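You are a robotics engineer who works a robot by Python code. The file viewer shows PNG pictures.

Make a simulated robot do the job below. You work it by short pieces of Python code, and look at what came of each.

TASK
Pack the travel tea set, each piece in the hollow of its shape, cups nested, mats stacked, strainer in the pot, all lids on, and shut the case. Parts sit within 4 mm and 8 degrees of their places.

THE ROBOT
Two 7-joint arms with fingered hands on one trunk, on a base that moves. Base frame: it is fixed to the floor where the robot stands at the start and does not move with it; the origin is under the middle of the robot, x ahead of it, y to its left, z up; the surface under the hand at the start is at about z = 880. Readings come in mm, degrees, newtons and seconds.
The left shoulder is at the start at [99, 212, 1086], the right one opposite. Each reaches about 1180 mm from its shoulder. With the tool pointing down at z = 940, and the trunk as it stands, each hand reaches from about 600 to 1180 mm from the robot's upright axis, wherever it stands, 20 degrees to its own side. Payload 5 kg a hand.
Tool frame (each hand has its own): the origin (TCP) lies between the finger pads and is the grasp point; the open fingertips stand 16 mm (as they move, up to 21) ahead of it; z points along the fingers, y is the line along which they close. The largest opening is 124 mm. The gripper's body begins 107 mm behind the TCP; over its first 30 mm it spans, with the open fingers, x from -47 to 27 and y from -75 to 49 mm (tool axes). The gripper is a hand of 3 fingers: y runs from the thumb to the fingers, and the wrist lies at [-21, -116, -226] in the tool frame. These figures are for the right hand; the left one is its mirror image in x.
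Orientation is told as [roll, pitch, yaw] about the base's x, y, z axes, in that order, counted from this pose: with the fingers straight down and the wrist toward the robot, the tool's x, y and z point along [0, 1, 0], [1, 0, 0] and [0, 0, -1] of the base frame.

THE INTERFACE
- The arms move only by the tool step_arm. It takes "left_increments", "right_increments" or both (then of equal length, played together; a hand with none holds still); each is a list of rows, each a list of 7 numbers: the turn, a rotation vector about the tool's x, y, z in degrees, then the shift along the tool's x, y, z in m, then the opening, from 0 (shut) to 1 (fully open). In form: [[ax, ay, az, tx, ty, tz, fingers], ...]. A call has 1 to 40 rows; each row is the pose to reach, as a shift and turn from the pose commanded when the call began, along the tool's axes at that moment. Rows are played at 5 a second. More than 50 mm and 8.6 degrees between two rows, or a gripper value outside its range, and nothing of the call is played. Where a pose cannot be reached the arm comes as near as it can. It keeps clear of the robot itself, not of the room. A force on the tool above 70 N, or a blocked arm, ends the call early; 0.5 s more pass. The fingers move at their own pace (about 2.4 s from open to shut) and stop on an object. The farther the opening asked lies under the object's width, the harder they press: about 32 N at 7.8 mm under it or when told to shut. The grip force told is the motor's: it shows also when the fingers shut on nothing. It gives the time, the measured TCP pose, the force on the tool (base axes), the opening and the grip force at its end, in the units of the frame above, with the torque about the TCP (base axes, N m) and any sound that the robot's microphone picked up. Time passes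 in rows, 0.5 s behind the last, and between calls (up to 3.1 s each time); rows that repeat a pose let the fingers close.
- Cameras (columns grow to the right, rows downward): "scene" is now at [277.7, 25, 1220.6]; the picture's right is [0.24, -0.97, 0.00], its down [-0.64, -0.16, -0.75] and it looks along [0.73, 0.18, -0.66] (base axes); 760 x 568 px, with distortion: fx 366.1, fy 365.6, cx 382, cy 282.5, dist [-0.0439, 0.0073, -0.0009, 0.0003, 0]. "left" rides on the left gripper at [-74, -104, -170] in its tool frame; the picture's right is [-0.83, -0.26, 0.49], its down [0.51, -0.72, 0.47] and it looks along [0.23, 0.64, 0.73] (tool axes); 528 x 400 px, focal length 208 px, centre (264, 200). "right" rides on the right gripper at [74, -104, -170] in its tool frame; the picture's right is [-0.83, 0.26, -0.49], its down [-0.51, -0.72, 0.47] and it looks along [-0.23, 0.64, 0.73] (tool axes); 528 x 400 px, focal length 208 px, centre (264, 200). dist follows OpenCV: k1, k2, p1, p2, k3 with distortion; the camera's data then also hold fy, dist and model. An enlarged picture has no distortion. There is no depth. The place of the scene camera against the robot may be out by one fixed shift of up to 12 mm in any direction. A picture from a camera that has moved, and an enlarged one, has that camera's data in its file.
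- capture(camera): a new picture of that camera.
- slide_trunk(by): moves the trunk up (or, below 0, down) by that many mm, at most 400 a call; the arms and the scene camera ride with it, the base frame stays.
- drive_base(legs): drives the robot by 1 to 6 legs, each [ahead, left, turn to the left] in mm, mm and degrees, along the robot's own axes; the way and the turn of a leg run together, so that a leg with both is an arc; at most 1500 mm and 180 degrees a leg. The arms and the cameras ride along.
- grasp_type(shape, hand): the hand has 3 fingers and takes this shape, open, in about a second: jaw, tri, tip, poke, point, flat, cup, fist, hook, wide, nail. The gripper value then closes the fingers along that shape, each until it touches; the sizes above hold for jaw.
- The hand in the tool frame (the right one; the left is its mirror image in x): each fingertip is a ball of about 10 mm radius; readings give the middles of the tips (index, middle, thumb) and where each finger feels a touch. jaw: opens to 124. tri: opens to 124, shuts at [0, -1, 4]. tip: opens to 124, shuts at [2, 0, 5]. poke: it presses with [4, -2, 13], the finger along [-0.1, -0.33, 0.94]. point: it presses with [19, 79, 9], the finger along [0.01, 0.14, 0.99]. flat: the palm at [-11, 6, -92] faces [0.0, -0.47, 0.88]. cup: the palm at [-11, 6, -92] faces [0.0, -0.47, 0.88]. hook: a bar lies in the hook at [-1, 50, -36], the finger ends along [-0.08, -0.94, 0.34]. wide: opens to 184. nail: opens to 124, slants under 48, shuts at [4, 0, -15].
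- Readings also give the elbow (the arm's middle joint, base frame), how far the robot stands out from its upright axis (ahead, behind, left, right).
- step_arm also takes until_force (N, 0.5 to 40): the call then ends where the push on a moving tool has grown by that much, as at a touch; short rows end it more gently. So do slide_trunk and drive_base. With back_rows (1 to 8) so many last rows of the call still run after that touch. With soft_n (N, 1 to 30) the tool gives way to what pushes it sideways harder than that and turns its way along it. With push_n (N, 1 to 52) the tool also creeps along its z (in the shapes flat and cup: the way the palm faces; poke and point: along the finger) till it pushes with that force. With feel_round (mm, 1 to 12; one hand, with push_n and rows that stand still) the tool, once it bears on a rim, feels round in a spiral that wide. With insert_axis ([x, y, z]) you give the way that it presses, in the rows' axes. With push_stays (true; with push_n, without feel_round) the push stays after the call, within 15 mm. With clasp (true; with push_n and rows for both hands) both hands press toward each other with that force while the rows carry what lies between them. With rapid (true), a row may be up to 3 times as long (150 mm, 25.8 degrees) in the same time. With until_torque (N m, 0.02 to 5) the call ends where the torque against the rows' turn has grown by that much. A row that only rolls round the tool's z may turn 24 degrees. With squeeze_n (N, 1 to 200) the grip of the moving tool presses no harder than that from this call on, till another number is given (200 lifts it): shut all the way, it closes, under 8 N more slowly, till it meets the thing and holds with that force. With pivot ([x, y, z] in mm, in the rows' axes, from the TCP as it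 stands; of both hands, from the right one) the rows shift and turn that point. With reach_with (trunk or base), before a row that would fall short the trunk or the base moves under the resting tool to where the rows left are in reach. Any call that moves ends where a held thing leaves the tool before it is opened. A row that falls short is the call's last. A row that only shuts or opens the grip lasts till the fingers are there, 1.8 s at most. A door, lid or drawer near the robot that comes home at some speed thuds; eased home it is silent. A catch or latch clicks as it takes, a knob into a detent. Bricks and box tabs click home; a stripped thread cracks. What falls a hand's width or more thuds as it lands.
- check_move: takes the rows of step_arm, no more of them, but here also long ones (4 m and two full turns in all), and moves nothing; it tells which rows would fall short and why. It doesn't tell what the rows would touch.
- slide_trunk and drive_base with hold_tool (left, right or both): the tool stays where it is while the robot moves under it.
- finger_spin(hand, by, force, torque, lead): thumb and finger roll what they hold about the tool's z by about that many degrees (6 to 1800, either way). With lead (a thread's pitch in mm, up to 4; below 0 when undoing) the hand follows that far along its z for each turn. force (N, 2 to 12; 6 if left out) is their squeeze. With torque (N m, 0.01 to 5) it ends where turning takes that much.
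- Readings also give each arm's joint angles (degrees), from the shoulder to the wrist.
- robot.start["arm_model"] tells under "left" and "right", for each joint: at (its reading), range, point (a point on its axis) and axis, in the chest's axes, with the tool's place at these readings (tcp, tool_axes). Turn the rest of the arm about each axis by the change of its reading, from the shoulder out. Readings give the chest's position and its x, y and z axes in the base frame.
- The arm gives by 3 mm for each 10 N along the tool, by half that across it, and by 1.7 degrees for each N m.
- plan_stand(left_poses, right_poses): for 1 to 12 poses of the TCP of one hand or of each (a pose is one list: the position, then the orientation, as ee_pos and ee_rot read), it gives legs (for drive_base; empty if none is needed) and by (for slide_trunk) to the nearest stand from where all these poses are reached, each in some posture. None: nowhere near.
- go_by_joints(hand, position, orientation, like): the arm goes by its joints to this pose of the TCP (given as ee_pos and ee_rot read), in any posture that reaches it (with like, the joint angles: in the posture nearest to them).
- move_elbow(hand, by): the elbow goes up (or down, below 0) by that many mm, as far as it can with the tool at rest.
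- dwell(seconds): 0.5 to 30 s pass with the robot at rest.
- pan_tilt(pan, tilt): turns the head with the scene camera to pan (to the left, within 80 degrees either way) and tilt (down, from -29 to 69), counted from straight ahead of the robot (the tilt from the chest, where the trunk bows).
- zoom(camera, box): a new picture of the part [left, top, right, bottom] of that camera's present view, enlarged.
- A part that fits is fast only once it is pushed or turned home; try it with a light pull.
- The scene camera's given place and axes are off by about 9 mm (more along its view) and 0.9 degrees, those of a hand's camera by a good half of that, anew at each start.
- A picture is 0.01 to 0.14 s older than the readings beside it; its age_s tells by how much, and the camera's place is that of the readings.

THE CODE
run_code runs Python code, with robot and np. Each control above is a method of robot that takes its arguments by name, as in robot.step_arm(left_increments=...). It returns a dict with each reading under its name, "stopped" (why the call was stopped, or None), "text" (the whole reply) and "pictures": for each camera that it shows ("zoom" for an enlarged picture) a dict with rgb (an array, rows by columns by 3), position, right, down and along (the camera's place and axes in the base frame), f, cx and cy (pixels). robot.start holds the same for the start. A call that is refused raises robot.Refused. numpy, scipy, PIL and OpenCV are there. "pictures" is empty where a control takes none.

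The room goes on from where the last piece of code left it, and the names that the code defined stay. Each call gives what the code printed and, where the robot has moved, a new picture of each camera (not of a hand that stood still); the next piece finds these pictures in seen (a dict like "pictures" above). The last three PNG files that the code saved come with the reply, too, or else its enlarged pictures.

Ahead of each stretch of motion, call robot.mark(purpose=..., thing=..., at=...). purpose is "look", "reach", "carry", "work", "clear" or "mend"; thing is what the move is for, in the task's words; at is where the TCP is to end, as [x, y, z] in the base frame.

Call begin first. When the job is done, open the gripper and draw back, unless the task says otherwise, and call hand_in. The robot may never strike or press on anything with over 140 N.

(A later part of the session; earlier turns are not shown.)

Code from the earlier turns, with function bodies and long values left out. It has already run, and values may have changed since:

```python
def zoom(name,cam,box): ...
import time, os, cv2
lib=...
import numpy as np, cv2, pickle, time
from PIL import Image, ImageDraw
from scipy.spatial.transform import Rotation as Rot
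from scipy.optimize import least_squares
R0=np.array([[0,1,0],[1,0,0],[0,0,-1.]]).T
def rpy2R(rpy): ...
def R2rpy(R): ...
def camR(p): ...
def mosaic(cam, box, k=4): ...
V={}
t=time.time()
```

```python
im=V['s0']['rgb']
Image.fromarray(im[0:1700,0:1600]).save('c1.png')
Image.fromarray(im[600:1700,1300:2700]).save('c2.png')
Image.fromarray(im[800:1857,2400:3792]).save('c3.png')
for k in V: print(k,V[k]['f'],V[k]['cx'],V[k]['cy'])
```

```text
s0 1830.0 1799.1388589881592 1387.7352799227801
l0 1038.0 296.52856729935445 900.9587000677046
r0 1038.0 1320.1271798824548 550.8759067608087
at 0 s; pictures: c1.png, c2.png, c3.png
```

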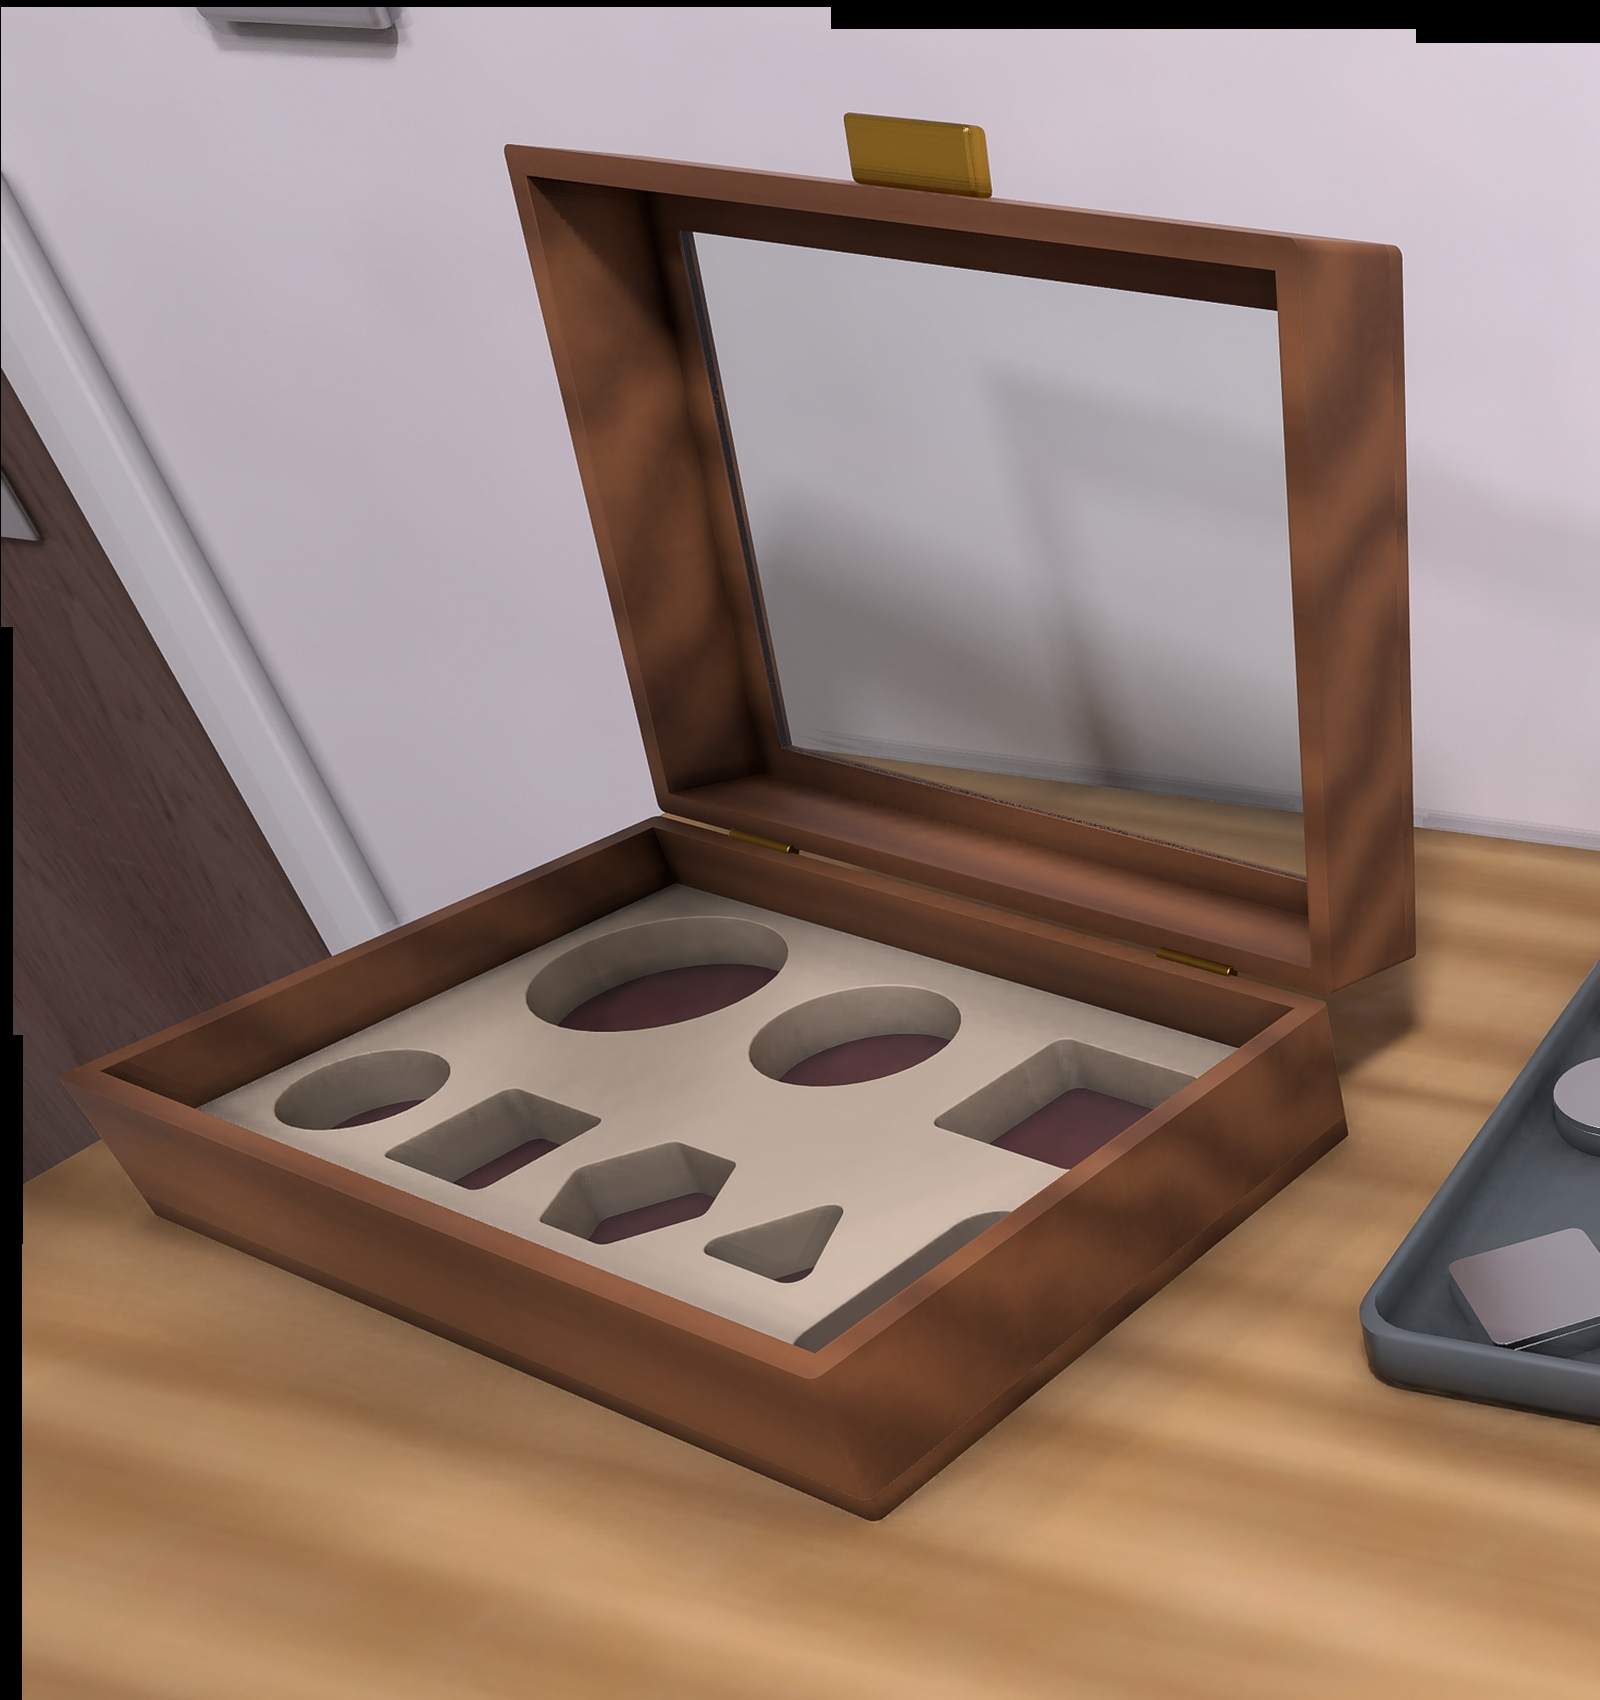

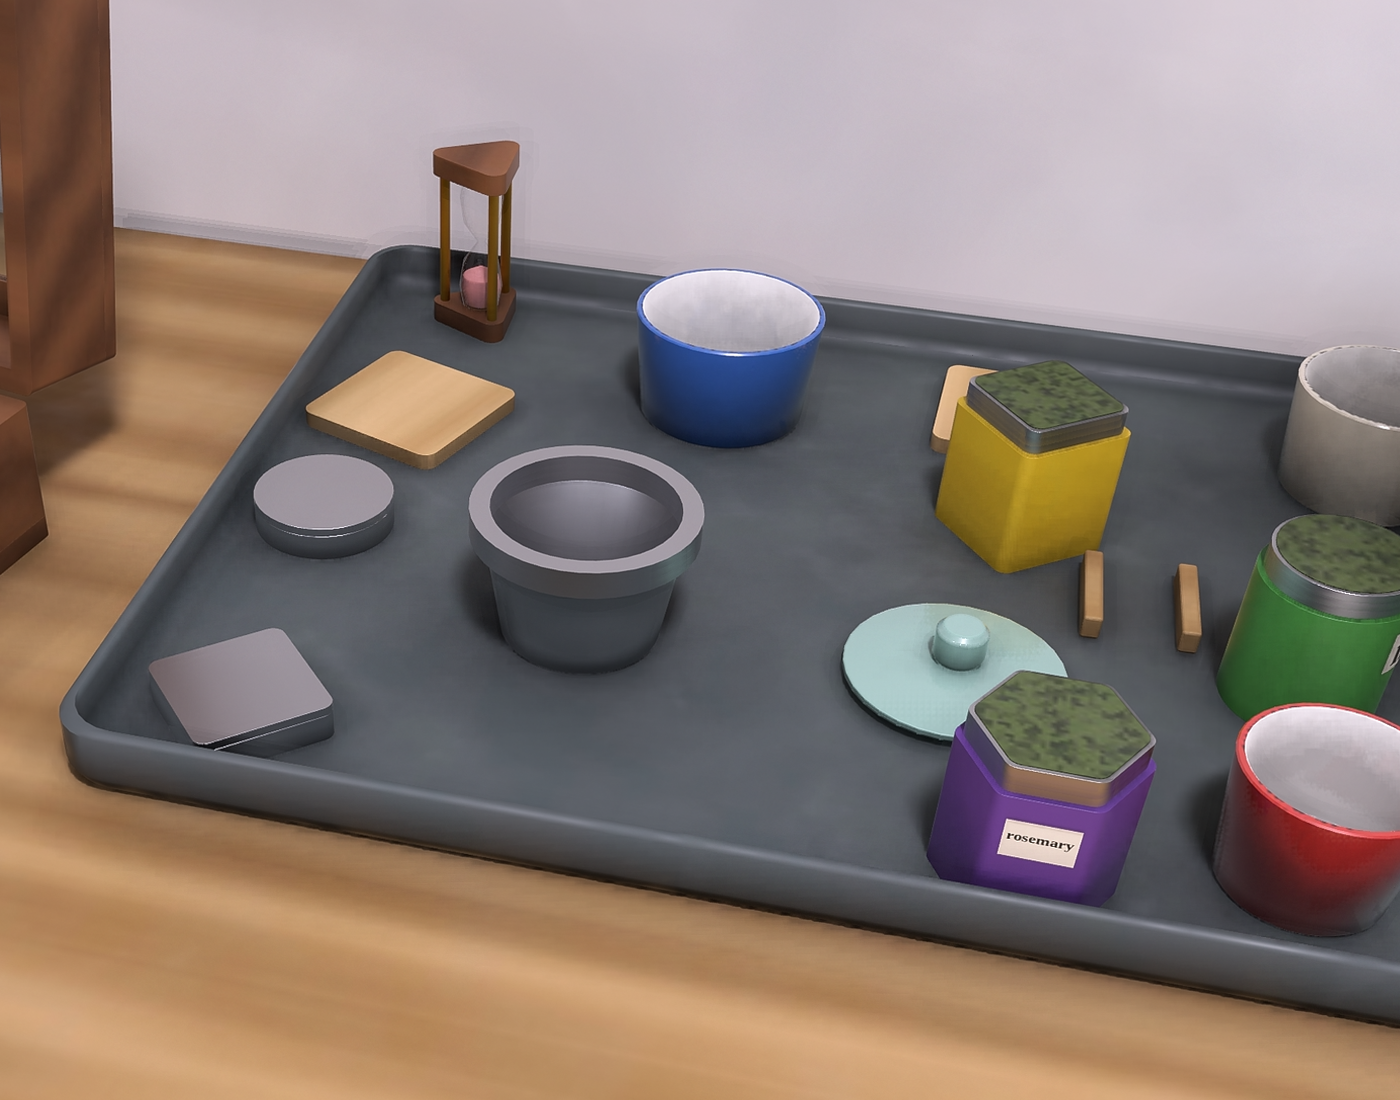

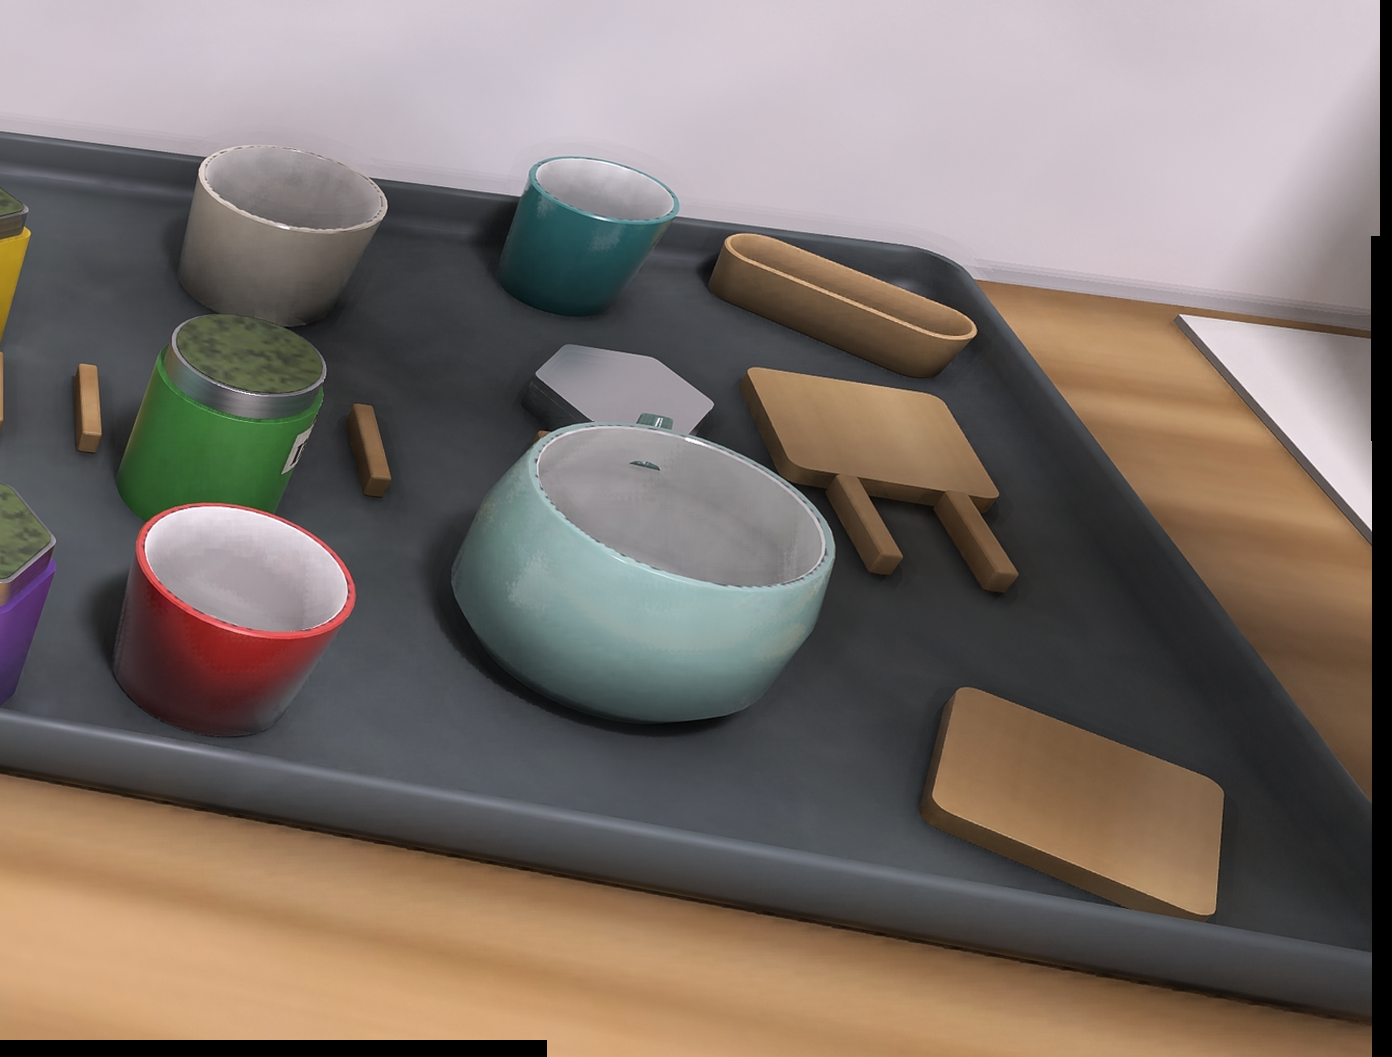

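```python
lib2 = r'''
CAL={'scene':np.zeros(6),'left':np.zeros(6),'right':np.zeros(6)}
def campose(p,cal=None):
    c=(cal or CAL)[p['cam']]
    R=camR(p); t=np.array(p['position'],float)
    d=p.get('dv',np.zeros(6))
    return R@Rot.from_rotvec(np.radians(c[3:]+d[3:])).as_matrix(), t+R@(c[:3]+d[:3])
def proj(p,X,cal=None):
    R,t=campose(p,cal); Y=(np.atleast_2d(X)-t)@R
    return np.c_[p['f']*Y[:,0]/Y[:,2]+p['cx'],p['f']*Y[:,1]/Y[:,2]+p['cy']]
def rays(p,uv,cal=None):
    R,t=campose(p,cal); uv=np.atleast_2d(np.array(uv,float))
    d=np.c_[(uv[:,0]-p['cx'])/p['f'],(uv[:,1]-p['cy'])/p['f'],np.ones(len(uv))]@R.T
    return t,d/np.linalg.norm(d,axis=1)[:,None]
def onz(p,uv,z,cal=None):
    t,d=rays(p,uv,cal); return t+d*((z-t[2])/d[:,2])[:,None]
def tri(obs,cal=None):
    A=np.zeros((3,3)); b=np.zeros(3)
    for k,uv in obs.items():
        t,d=rays(V[k],uv,cal); d=d[0]; M=np.eye(3)-np.outer(d,d); A+=M; b+=M@t
    return np.linalg.solve(A,b)
'''
open('lib2.py','w').write(lib2); exec(lib2)
np.set_printoptions(precision=2,suppress=True,linewidth=160)
c2=lambda u,v:(u+1300,v+600); c3=lambda u,v:(u+2400,v+800)
PT={
'cFR':{'s0':(815,1352),'l0':(761,1435)},
'cBR':{'s0':(1293,1007),'l0':(621,1000)},
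'cFL':{'s0':(102,1071),'l0':(115,1538)},
'lTR':{'s0':(1276,270),'l0':(424,640)},
'hinge':{'s0':(1195,961),'l0':(520,992)},
'knob':{'s0':c2(962,630),'l0':(1327,636),'r0':(738,676)},
'st1n':{'s0':c2(1092,624),'l0':(1348,556),'r0':(868,664)},
'st1f':{'s0':c2(1094,553),'l0':(1275,514),'r0':(909,603)},
'st2n':{'s0':c2(1189,639),'l0':(1424,515),'r0':(928,694)},
'st2f':{'s0':c2(1188,566),'l0':(1346,473),'r0':(965,632)},
'rlid':{'s0':c2(324,491),'l0':(796,858),'r0':(267,360)},
'st4n':{'s0':c3(378,483),'r0':(1091,772)},
'st4f':{'s0':c3(363,406),'r0':(1119,712),'l0':(1562,352)},
'st7n':{'s0':c3(890,557),'r0':(1330,895)},
'hexl':{'s0':c3(624,393),'r0':(1272,739)},
'mat1':{'s0':c2(412,400),'l0':(734,753),'r0':(441,275)},
'hg':{'s0':c2(484,157),'l0':(646,594),'r0':(581,95)},
}
def res(x):
    cal={'scene':x[:6],'left':x[6:12],'right':x[12:18]}
    r=[]
    for n,o in PT.items():
        X=tri(o,cal)
        for k,uv in o.items(): r+=list((proj(V[k],X,cal)[0]-uv)/1.5)
    r+=list(x[:3]/6)+list(x[3:6]/0.55)+list(x[6:9]/3)+list(x[9:12]/0.3)+list(x[12:15]/3)+list(x[15:18]/0.3)
    return np.array(r)
print(np.abs(res(np.zeros(18))).mean())
s=least_squares(res,np.zeros(18),loss='soft_l1'); x=s.x
CAL.update(scene=x[:6],left=x[6:12],right=x[12:18]); print(CAL)
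for n,o in PT.items():
    X=tri(o); print(n,X,[ (proj(V[k],X)[0]-uv).round(1).tolist() for k,uv in o.items()])
```

```text
8.95534307870394
{'scene': array([ 8.4 , -4.73, -4.09,  0.12,  0.77, -0.98]), 'left': array([-0.12,  2.11, -1.46, -0.25, -0.56,  0.1 ]), 'right': array([-0.7 , -0.91,  2.91, -0.22,  0.5 ,  0.2 ])}
cFR [566.97 340.83 922.48] [[0.1, -0.0], [-0.0, 0.1]]
cBR [751.58 302.34 925.45] [[-12.6, 6.5], [2.8, -9.2]]
cFL [627.46 635.43 919.93] [[0.1, -0.0], [-0.0, 0.1]]
lTR [ 806.18  294.77 1125.91] [[-0.1, 0.1], [0.0, -0.1]]
hinge [778.33 346.63 924.25] [[1.5, -0.8], [-0.3, 1.1]]
knob [755.06 -16.93 899.73] [[1.5, 0.8], [1.3, 0.9], [-0.3, -2.2]]
st1n [791.72 -58.38 885.59] [[0.6, -1.6], [-0.6, 1.5], [0.6, 0.4]]
st1f [828.46 -58.02 888.05] [[-0.2, 1.2], [0.7, -0.7], [-0.3, -0.7]]
st2n [791.63 -88.64 885.74] [[1.1, -1.5], [-1.3, 1.3], [0.1, 0.7]]
st2f [828.24 -88.12 888.83] [[-0.7, 0.6], [0.6, -0.4], [0.1, -0.3]]
rlid [788.55 199.31 892.07] [[-0.5, -0.2], [0.3, 0.2], [0.6, -0.1]]
st4n [ 795.08 -175.86  883.4 ] [[-1.4, -0.5], [0.6, 0.6]]
st4f [ 827.99 -174.35  889.44] [[0.5, 0.9], [-0.9, 0.5], [-0.7, -1.4]]
st7n [ 792.98 -317.98  886.92] [[-0.3, -0.1], [0.1, 0.1]]
hexl [ 856.02 -257.52  891.97] [[0.2, 0.1], [-0.1, -0.1]]
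mat1 [864.32 189.9  888.38] [[0.0, -1.3], [0.7, 1.8], [1.5, -0.7]]
hg [945.78 184.13 948.84] [[0.4, 1.3], [-1.2, -2.3], [-1.9, 1.5]]
at 0 s; pictures: none, as the robot has not moved
```

```python
lib3 = r'''
from scipy.ndimage import map_coordinates, gaussian_filter, gaussian_filter1d
P={}      # parameters by name
CV={}     # curves: name -> (kind, [parameter names or expressions])
OBS={}    # (view, curve) -> uv
def ev(e,Pp):
    if isinstance(e,str): return Pp[e] if e in Pp else eval(e,{'np':np},Pp)
    return e
def cpar(c,Pp=None): return [ev(e,Pp or P) for e in CV[c][1]]
def verts(kind,q):
    # core polygon (before rounding) and rounding radius
    if kind=='circ': return np.array([[q[0],q[1]]]),q[3]
    if kind=='rect':
        x,y,z,hx,hy,yaw,rc=q; a=max(hx-rc,1e-3); b=max(hy-rc,1e-3)
        v=np.array([[a,-b],[a,b],[-a,b],[-a,-b]])
    else:
        n=int(kind[1:]); x,y,z,ap,yaw,rc=q; r=(ap-rc)/np.cos(np.pi/n)
        an=(np.arange(n)-0.5)*2*np.pi/n; v=r*np.c_[np.cos(an),np.sin(an)]   # yaw = direction of a face normal
    c,s=np.cos(np.radians(yaw)),np.sin(np.radians(yaw))
    return v@np.array([[c,s],[-s,c]])+[x,y],rc
def sdf(kind,q,X):
    v,rc=verts(kind,q)
    if len(v)==1: return np.linalg.norm(X-v[0],axis=1)-rc
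    e=np.roll(v,-1,0)-v; w=X[:,None]-v[None]
    t=np.clip((w*e).sum(2)/(e*e).sum(1),0,1)
    d=np.linalg.norm(w-t[...,None]*e,axis=2).min(1)
    ins=((e[:,0]*w[...,1]-e[:,1]*w[...,0])>0).all(1)
    return np.where(ins,-d,d)-rc
def outline(kind,q,step=1.5):
    v,rc=verts(kind,q); pts=[];nr=[]
    if len(v)==1:
        a=np.linspace(0,2*np.pi,max(12,int(2*np.pi*rc/step)),endpoint=False); nr=np.c_[np.cos(a),np.sin(a)]; pts=v[0]+rc*nr
    else:
        n=len(v)
        for i in range(n):
            a,b,c=v[i],v[(i+1)%n],v[(i+2)%n]; e=b-a; L=np.linalg.norm(e); m=np.array([e[1],-e[0]])/L
            for t in np.arange(0,L,step)/L: pts.append(a+t*e+rc*m); nr.append(m)
            a0=np.arctan2(m[1],m[0]); k=int(abs(rc)*2*np.pi/n/step)
            for j in range(k):
                an=a0+j/k*2*np.pi/n; mm=np.array([np.cos(an),np.sin(an)]); pts.append(b+rc*mm); nr.append(mm)
        pts=np.array(pts); nr=np.array(nr)
    return np.c_[pts,np.full(len(pts),q[2])],np.c_[nr,np.zeros(len(nr))]
def cres(vk,c,uv,Pp=None,cal=None):
    kind=CV[c][0]; q=cpar(c,Pp); p=V[vk]
    U=np.r_[uv,uv+[0.5,0],uv+[0,0.5]]
    s=sdf(kind,q,onz(p,U,q[2],cal)[:,:2]).reshape(3,-1)
    g=np.hypot(s[1]-s[0],s[2]-s[0])/0.5
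    return s[0]/np.maximum(g,1e-3)
def smooth(p):
    if 'sm' not in p: p['sm']=np.sqrt(cv2.GaussianBlur(p['rgb'],(0,0),0.8).astype(np.float32)+4)*16
    return p['sm']
def extract(vk,c,w=6,side=None,thr=3,step=1.5,keep=None,pol=0,bias=0.5):
    # edge points near the projected curve; side: 'near' / 'far' half as seen from the camera
    p=V[vk]; kind=CV[c][0]; q=cpar(c); X,N=outline(kind,q,step)
    R,t=campose(p); vd=t[:2]-X[:,:2]; vd/=np.linalg.norm(vd,axis=1)[:,None]; fc=(vd*N[:,:2]).sum(1)
    m=np.ones(len(X),bool)
    if side=='near': m=fc>0.15
    if side=='far': m=fc<-0.15
    T=np.c_[-N[:,1],N[:,0],N[:,2]]
    uv=proj(p,X); tt=proj(p,X+0.1*T)-uv; tt/=np.linalg.norm(tt,axis=1)[:,None]; n=np.c_[tt[:,1],-tt[:,0]]
    n*=np.sign(((proj(p,X+0.1*N)-uv)*n).sum(1))[:,None]
    H,W=p['rgb'].shape[:2]; m&=(uv[:,0]>w+3)&(uv[:,1]>w+3)&(uv[:,0]<W-w-3)&(uv[:,1]<H-w-3)
    if keep is not None: m&=keep(uv,X,N)
    for poly in p.get('mask',[]):
        m&=np.array([cv2.pointPolygonTest(np.array(poly,np.float32),(float(a),float(b)),False)<0 for a,b in uv])
    uv,n,tt=uv[m],n[m],tt[m]
    if len(uv)==0: OBS.pop((vk,c),None); return uv
    s=np.arange(-w-1,w+1.01,0.25); im=smooth(p); prof=0
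    for o in (-1.5,0,1.5):
        G=uv[:,None]+s[None,:,None]*n[:,None]+o*tt[:,None]-0.5
        prof=prof+np.stack([map_coordinates(im[...,k],[G[...,1],G[...,0]],order=1) for k in range(3)],-1)/3
    d=gaussian_filter1d(prof,2.5,axis=1,order=1)*4
    g=np.linalg.norm(d,axis=2)/np.sqrt(3)
    if pol: g=g*(np.sign(d.sum(2))==pol)
    pk=(g>=np.roll(g,1,1))&(g>=np.roll(g,-1,1))&(np.abs(s)<=w)[None]
    sc=g*pk*(1-bias*np.abs(s)/w)[None]
    i=sc.argmax(1); ok=(g*pk)[np.arange(len(i)),i]>thr
    out=(uv+s[i][:,None]*n)[ok]
    if len(out): OBS[(vk,c)]=out
    else: OBS.pop((vk,c),None)
    return out
def fit(names,keys=None,cams=(),dv=(),fs=0.8,prior=None,verbose=True,extra=None):
    keys=[k for k in (keys or OBS) if k in OBS]
    x0=np.r_[[P[n] for n in names],np.concatenate([CAL[c] for c in cams]+[np.zeros(0)]),np.concatenate([V[v].get('dv',np.zeros(6)) for v in dv]+[np.zeros(0)])]
    def un(x):
        Pp=dict(P); Pp.update(zip(names,x)); cal=dict(CAL); i=len(names)
        for c in cams: cal[c]=x[i:i+6]; i+=6
        for v in dv: V[v]['dv']=x[i:i+6]; i+=6
        return Pp,cal
    def rs(x):
        Pp,cal=un(x); r=[]
        for k in keys:
            e=cres(k[0],k[1],OBS[k],Pp,cal)/fs
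            e=np.sign(e)*np.sqrt(np.log1p(e*e))      # cauchy
            r.append(e*min(1,np.sqrt(12/len(e))))
        for c in cams: r.append(cal[c]/([6]*3+[.55]*3 if c=='scene' else [3]*3+[.3]*3))
        for v in dv: r.append(V[v]['dv']/DVS)
        for n,(mu,sg) in (prior or {}).items(): r.append([(ev(n,Pp)-mu)/sg])
        if extra: r.append(extra(Pp,cal))
        r.append((x[:len(names)]-x0[:len(names)])/50)
        return np.concatenate(r)
    s=least_squares(rs,x0,x_scale=1.0,diff_step=None,max_nfev=40)
    Pp,cal=un(s.x); P.update({k:float(v) for k,v in Pp.items()}); CAL.update(cal)
    if verbose:
        sd=np.sqrt(np.diag(np.linalg.pinv(s.jac.T@s.jac)))
        print('  '.join('%s=%.2f(%.2f)'%(n,P[n],sd[i]) for i,n in enumerate(names)))
        i=len(names)
        for c in cams: print(c,CAL[c],sd[i:i+6]); i+=6
        for v in dv: print('dv',v,V[v]['dv'])
    return s
DVS=np.array([.3,.3,.3,.05,.05,.05])
def stats(keys=None):
    for k in (keys or OBS):
        if k in OBS:
            e=cres(k[0],k[1],OBS[k]); print(k,len(e),'med %.2f mad %.2f'%(np.median(e),np.median(np.abs(e))),end=' | ')
    print()
def draw(vk,cs,fn=None,box=None,sc=None,pts=True,pad=30,maxw=1500):
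    p=V[vk]; L=[proj(p,outline(CV[c][0],cpar(c),1.0)[0]) for c in cs]; H,W=p['rgb'].shape[:2]
    if box is None:
        a=np.concatenate(L); box=[max(0,a[:,0].min()-pad),max(0,a[:,1].min()-pad),min(W,a[:,0].max()+pad),min(H,a[:,1].max()+pad)]
    l,t,r,b=[int(v) for v in box]; sc=sc or min(4,maxw/max(r-l,b-t))
    im=cv2.resize(p['rgb'][t:b,l:r],None,fx=sc,fy=sc,interpolation=cv2.INTER_CUBIC).copy()
    for c,u in zip(cs,L):
        cv2.polylines(im,[np.round(((u-[l,t])*sc-0.5)*8).astype(np.int32)],True,(0,255,0),1,cv2.LINE_AA,3)
        if pts and (vk,c) in OBS:
            for a in (OBS[(vk,c)]-[l,t])*sc-0.5: cv2.circle(im,(int(round(a[0])),int(round(a[1]))),1,(255,0,255),-1)
    if fn: Image.fromarray(im).save(fn)
    return im
def sheet(ims,fn,W=1600):
    rows=[[]];x=0
    for im in ims:
        if x+im.shape[1]>W and rows[-1]: rows.append([]); x=0
        rows[-1].append(im); x+=im.shape[1]+4
    Wm=max(sum(i.shape[1]+4 for i in r) for r in rows)
    out=np.zeros((sum(max(i.shape[0] for i in r)+4 for r in rows),Wm,3),np.uint8); y=0
    for r in rows:
        x=0
        for i in r: out[y:y+i.shape[0],x:x+i.shape[1]]=i; x+=i.shape[1]+4
        y+=max(i.shape[0] for i in r)+4
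    Image.fromarray(out).save(fn)
def add(c,kind,ex,**vals):
    CV[c]=(kind,ex); P.update(vals)
def names_of(pre): return [n for n in P if n.startswith(pre)]
'''
open('lib3.py','w').write(lib3); exec(lib3)
PT['cBR']['l0']=(618,977)
s=least_squares(res,np.zeros(18),loss='soft_l1'); x=s.x
CAL.update(scene=x[:6],left=x[6:12],right=x[12:18]); print(CAL)
for n,o in PT.items():
    X=tri(o); print(n,X)
T={
'hsq_BL':{'s0':(1063,1039),'l0':(483,1087)},
'hsq_FL':{'s0':(935,1123),'l0':(507,1199)},
'hcup':{'s0':(855,1035),'l0':(378,1176)},
'htri_B':{'s0':(841,1206),'l0':(546,1297)},
'htri_FL':{'s0':(705,1250),'l0':(519,1381)},
'htri_FR':{'s0':(792,1282),'l0':(600,1369)},
'hsq_floorBL':{'s0':(1077,1089),'l0':(495,1100)},
'blue':{'s0':c2(731,311),'l0':(883,556),'r0':(734,315)},
'grey':{'s0':c3(292,189),'l0':(1350,258),'r0':(1157,545)},
'teal':{'s0':c3(604,190),'l0':(1540,88),'r0':(1336,602)},
'red':{'s0':c3(245,570),'r0':(881,907)},
'pot':{'s0':c3(683,507),'r0':(1172,912)},
'str':{'s0':c2(587,509),'l0':(1055,761),'r0':(430,510)},
'ytin':{'s0':c2(1048,394),'l0':(1198,452),'r0':(899,504)},
'gtin':{'s0':c3(249,356),'r0':(999,719)},
'ptin':{'s0':c2(1061,724),'r0':(664,857)},
'slid':{'s0':c2(242,686),'l0':(962,1025)},
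'caseFRb':{'s0':(875,1521),'l0':(800,1440)},
}
for n,o in T.items():
    X=tri(o); print(n,X,[ (proj(V[k],X)[0]-uv).round(1).tolist() for k,uv in o.items()])
```

```text
{'scene': array([ 8.72, -4.97, -3.94,  0.15,  0.76, -0.97]), 'left': array([-0.16,  2.1 , -1.47, -0.26, -0.51,  0.08]), 'right': array([-0.71, -0.83,  2.91, -0.23,  0.47,  0.22])}
cFR [566.8  340.33 923.24]
cBR [759.4  301.34 924.5 ]
cFL [627.01 634.03 921.03]
lTR [ 805.76  294.42 1126.26]
hinge [777.68 346.06 925.12]
knob [754.5  -16.89 900.58]
st1n [791.06 -58.25 886.51]
st1f [827.73 -57.9  888.95]
st2n [790.96 -88.46 886.67]
st2f [827.49 -87.94 889.74]
rlid [787.98 199.01 892.92]
st4n [ 794.39 -175.48  884.32]
st4f [ 827.2  -173.98  890.41]
st7n [ 792.27 -317.27  887.81]
hexl [ 855.15 -256.94  892.89]
mat1 [863.59 189.6  889.25]
hg [944.97 183.84 949.55]
hsq_BL [753.45 387.42 901.87] [[1.1, -0.5], [-0.2, 0.8]]
hsq_FL [696.37 398.82 901.37] [[1.0, -0.4], [-0.2, 0.6]]
hcup [737.39 456.86 901.05] [[1.2, -0.4], [-0.2, 0.8]]
htri_B [649.05 399.78 900.89] [[-0.4, 0.1], [0.1, -0.3]]
htri_FL [622.45 426.63 898.24] [[1.0, -0.3], [-0.2, 0.7]]
htri_FR [613.58 390.51 900.38] [[-0.4, 0.1], [0.1, -0.2]]
hsq_floorBL [754.48 388.44 881.15] [[0.4, -0.2], [-0.1, 0.3]]
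blue [900.95  79.44 922.35] [[-0.9, 0.2], [0.3, -0.4], [0.3, 0.1]]
grey [ 908.11 -150.1   922.45] [[-1.1, 0.1], [0.0, -0.6], [0.2, 0.6]]
teal [ 937.35 -256.55  922.11] [[-0.9, 2.7], [1.4, -3.6], [-1.0, -0.2]]
red [ 688.3  -115.17  921.8 ] [[0.2, 0.1], [-0.1, -0.1]]
pot [ 731.47 -225.06  933.6 ] [[-2.4, -0.6], [0.9, 0.9]]
str [749.05 101.   927.1 ] [[-1.3, -1.3], [0.6, 0.9], [1.9, 0.2]]
ytin [846.36 -32.73 934.33] [[-0.2, 1.8], [1.4, -0.6], [-0.3, -1.6]]
gtin [ 774.36 -120.    934.16] [[-0.9, -0.3], [0.4, 0.4]]
ptin [670.71 -39.99 934.61] [[-0.3, -0.2], [0.2, 0.2]]
slid [680.22 189.02 891.4 ] [[-0.8, 0.5], [0.2, -0.6]]
caseFRb [564.11 335.84 868.62] [[14.1, -5.9], [-1.5, 9.8]]
at 0 s; pictures: none, as the robot has not moved
```

```python
def init_circ(c,vk,pts,z,zn=None):
    X=onz(V[vk],pts,z)[:,:2]
    s=np.linalg.lstsq(np.c_[2*X,np.ones(len(X))],(X**2).sum(1),rcond=None)[0]
    r=np.sqrt(s[2]+s[0]**2+s[1]**2)
    add(c,'circ',[c+'_x',c+'_y',zn or c+'_z',c+'_r'],**{c+'_x':s[0],c+'_y':s[1],c+'_r':r})
    if not zn: P[c+'_z']=z
    print(c,s[:2],r)
def init_poly(c,n,vk,pts,z,rc,zn=None):
    # pts: all rounded corners in order
    X=onz(V[vk],pts,z)[:,:2]; m=X.mean(0); d=X-m
    an=np.angle(np.exp(1j*n*np.arctan2(d[:,1],d[:,0])).mean())/n+np.pi/n
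    R=np.linalg.norm(d,axis=1).mean(); ap=(R-rc)*np.cos(np.pi/n)+rc
    add(c,'p%d'%n,[c+'_x',c+'_y',zn or c+'_z',c+'_a',c+'_yaw',c+'_rc'],**{c+'_x':m[0],c+'_y':m[1],c+'_a':ap,c+'_yaw':np.degrees(an),c+'_rc':rc})
    if not zn: P[c+'_z']=z
    print(c,m,ap,np.degrees(an))
P['foam_z']=901.
init_circ('Hpot','s0',[(526,997),(600,1031),(788,950),(715,916),(620,931),(720,1010)],901,'foam_z')
init_circ('Hcup','s0',[(749,1054),(815,1086),(961,1020),(892,985)],901,'foam_z')
init_circ('Hg','s0',[(274,1110),(320,1130),(450,1070),(400,1049)],901,'foam_z')
init_poly('Hy',4,'s0',[(386,1156),(474,1189),(601,1121),(514,1089)],901,4,'foam_z')
init_poly('Hp',6,'s0',[(540,1219),(597,1243),(705,1217),(736,1164),(678,1142),(578,1168)],901,3,'foam_z')
init_poly('Hh',3,'l0',[(546,1297),(519,1381),(600,1369)],901,5,'foam_z')
init_poly('Hm',4,'l0',[(482,1087),(507,1199),(622,1167),(592,1054)],901,4,'foam_z')
X=onz(V['l0'],[(646,1220),(701,1424),(622,1255),(678,1245)],901); print(X)
m=X[:2].mean(0); 
add('Hs','rect',['Hs_x','Hs_y','foam_z','Hs_hx','Hs_hy','Hs_yaw','Hs_hy-0.01'],Hs_x=m[0],Hs_y=m[1],Hs_hx=np.linalg.norm(X[0]-X[1])/2,Hs_hy=14,Hs_yaw=-11.5)
a,b,c_=tri(PT['cFR']),tri(PT['cBR']),tri(PT['cFL']); m=(b+c_)/2
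add('Cin','rect',['C_x','C_y','C_z','C_hx','C_hy','C_yaw',0.01],C_x=m[0],C_y=m[1],C_z=923,C_hx=np.linalg.norm(a-b)/2,C_hy=np.linalg.norm(a-c_)/2,C_yaw=-11.5)
add('Cout','rect',['C_x','C_y','C_z-0.5','C_hx+C_w','C_hy+C_w','C_yaw',1.5],C_w=8.)
init_circ('blue','s0',[c2(637,308),c2(826,315),c2(728,268),c2(735,356)],922.3)
init_circ('grey','r0',[(1103,540),(1212,555),(1150,495),(1165,594)],922.3)
init_circ('teal','s0',[c3(528,178),c3(680,205),c3(580,156),c3(635,224)],922.3)
init_circ('red','r0',[(806,915),(955,900),(888,835),(873,980)],922)
init_circ('pot','r0',[(1097,905),(1248,915),(1170,828),(1172,996)],933.6)
init_circ('str','s0',[c2(469,505),c2(705,513),c2(585,445),c2(592,574)],927)
init_circ('stri','s0',[c2(490,503),c2(683,510),c2(586,456),c2(590,559)],927,'str_z')
CV['stri']=('circ',['str_x','str_y','str_z','stri_r']); P.pop('stri_x'); P.pop('stri_y')
init_circ('plid','r0',[(641,690),(822,688),(735,616),(728,763)],888)
init_circ('rlid','s0',[c2(254,494),c2(394,488),c2(325,454),c2(322,529)],892.9)
init_circ('gtin','s0',[c3(171,342),c3(327,371),c3(228,315),c3(275,396)],934)
init_poly('ytin',4,'s0',[c2(968,383),c2(1033,430),c2(1128,407),c2(1059,360)],934,4)
init_poly('ptin',6,'s0',[c2(968,712),c2(1008,766),c2(1107,782),c2(1156,738),c2(1110,683),c2(1019,670)],934.5,3)
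init_poly('slid',4,'l0',[(918,969),(890,1044),(1006,1083),(1032,993)],891.5,4)
init_poly('hlid',6,'r0',[(1267,693),(1231,713),(1235,759),(1276,786),(1312,765),(1306,718)],892.9,3)
init_poly('m1',4,'s0',[c2(306,410),c2(429,456),c2(515,393),c2(398,350)],889,5)
init_poly('m2',4,'r0',[(931,389),(871,457),(964,513),(1019,446)],889,5)
init_poly('m3',4,'s0',[c3(749,370),c3(795,465),c3(997,496),c3(940,396)],889,5)
init_poly('m4',4,'s0',[c3(962,688),c3(934,802),c3(1213,914),c3(1222,786)],889,5)
init_poly('hg',3,'s0',[c2(433,152),c2(502,177),c2(518,142)],949.5,4)
X=onz(V['s0'],[c3(730,237),c3(973,337)],897); print(X); m=X.mean(0); d=X[0]-X[1]
add('sc','rect',['sc_x','sc_y','sc_z','sc_hx','sc_hy','sc_yaw','sc_hy-0.01'],sc_x=m[0],sc_y=m[1],sc_z=897,sc_hx=np.linalg.norm(d)/2,sc_hy=11,sc_yaw=np.degrees(np.arctan2(d[1],d[0])))
case=['Hpot','Hcup','Hg','Hy','Hp','Hh','Hm','Hs','Cin','Cout']
objs=[c for c in CV if c not in case]
draw('s0',case,'o1.png'); draw('s0',objs,'o2.png',maxw=2000); draw('r0',objs,'o3.png');
```

```text
Hpot [756.61 549.81] 42.09158341820933
Hcup [738.15 457.26] 33.6926251791507
Hg [664.22 586.46] 24.502877024759737
Hy [651.72 524.8 ] 22.040043189134018 78.49492487481122
Hp [639.32 461.83] 23.796943760422256 47.22573570560231
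Hh [628.1  405.32] 13.116070122272973 45.72842298530848
Hm [719.95 365.21] 30.010529536250836 78.5672373573688
[[660.43 344.53 901.  ]
 [580.6  361.95 901.  ]
 [651.36 360.88 901.  ]
 [645.28 337.21 901.  ]]
blue [901.92  79.15] 34.74754930899523
grey [ 909.9  -150.35] 30.764787512402304
teal [ 940.05 -256.94] 24.216586852049694
red [ 689.17 -115.57] 27.431306496873212
pot [ 733.5  -225.41] 35.43578209632048
str [750.12 100.83] 36.06519048854103
stri [750.55 101.07] 29.198112538208584
plid [753.64 -17.43] 34.102620952279764
rlid [788.49 198.81] 23.86901122601539
gtin [ 775.42 -120.16] 21.333208563081676
ytin [847.82 -32.46] 19.316442336259637 40.147210678579704
ptin [670.8  -40.11] 21.021524091299426 0.4167958475334978
slid [681.79 188.97] 21.802017281641643 40.50386648933213
hlid [ 855.28 -256.7 ] 23.714948308275133 54.76315049495298
m1 [862.53 189.16] 29.47015788863906 70.04451099112065
m2 [918.02 -31.1 ] 29.426638114137898 86.78373582355601
m3 [ 861.03 -332.52] 29.718467836575098 88.8010928969658
m4 [ 696.38 -329.78] 29.448305913120276 65.49702367281269
hg [946.84 184.28] 12.01624872802753 33.77548777360797
[[ 968.52 -316.64  897.  ]
 [ 917.73 -378.17  897.  ]]
at 0 s; pictures: o1.png, o2.png, o3.png
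```

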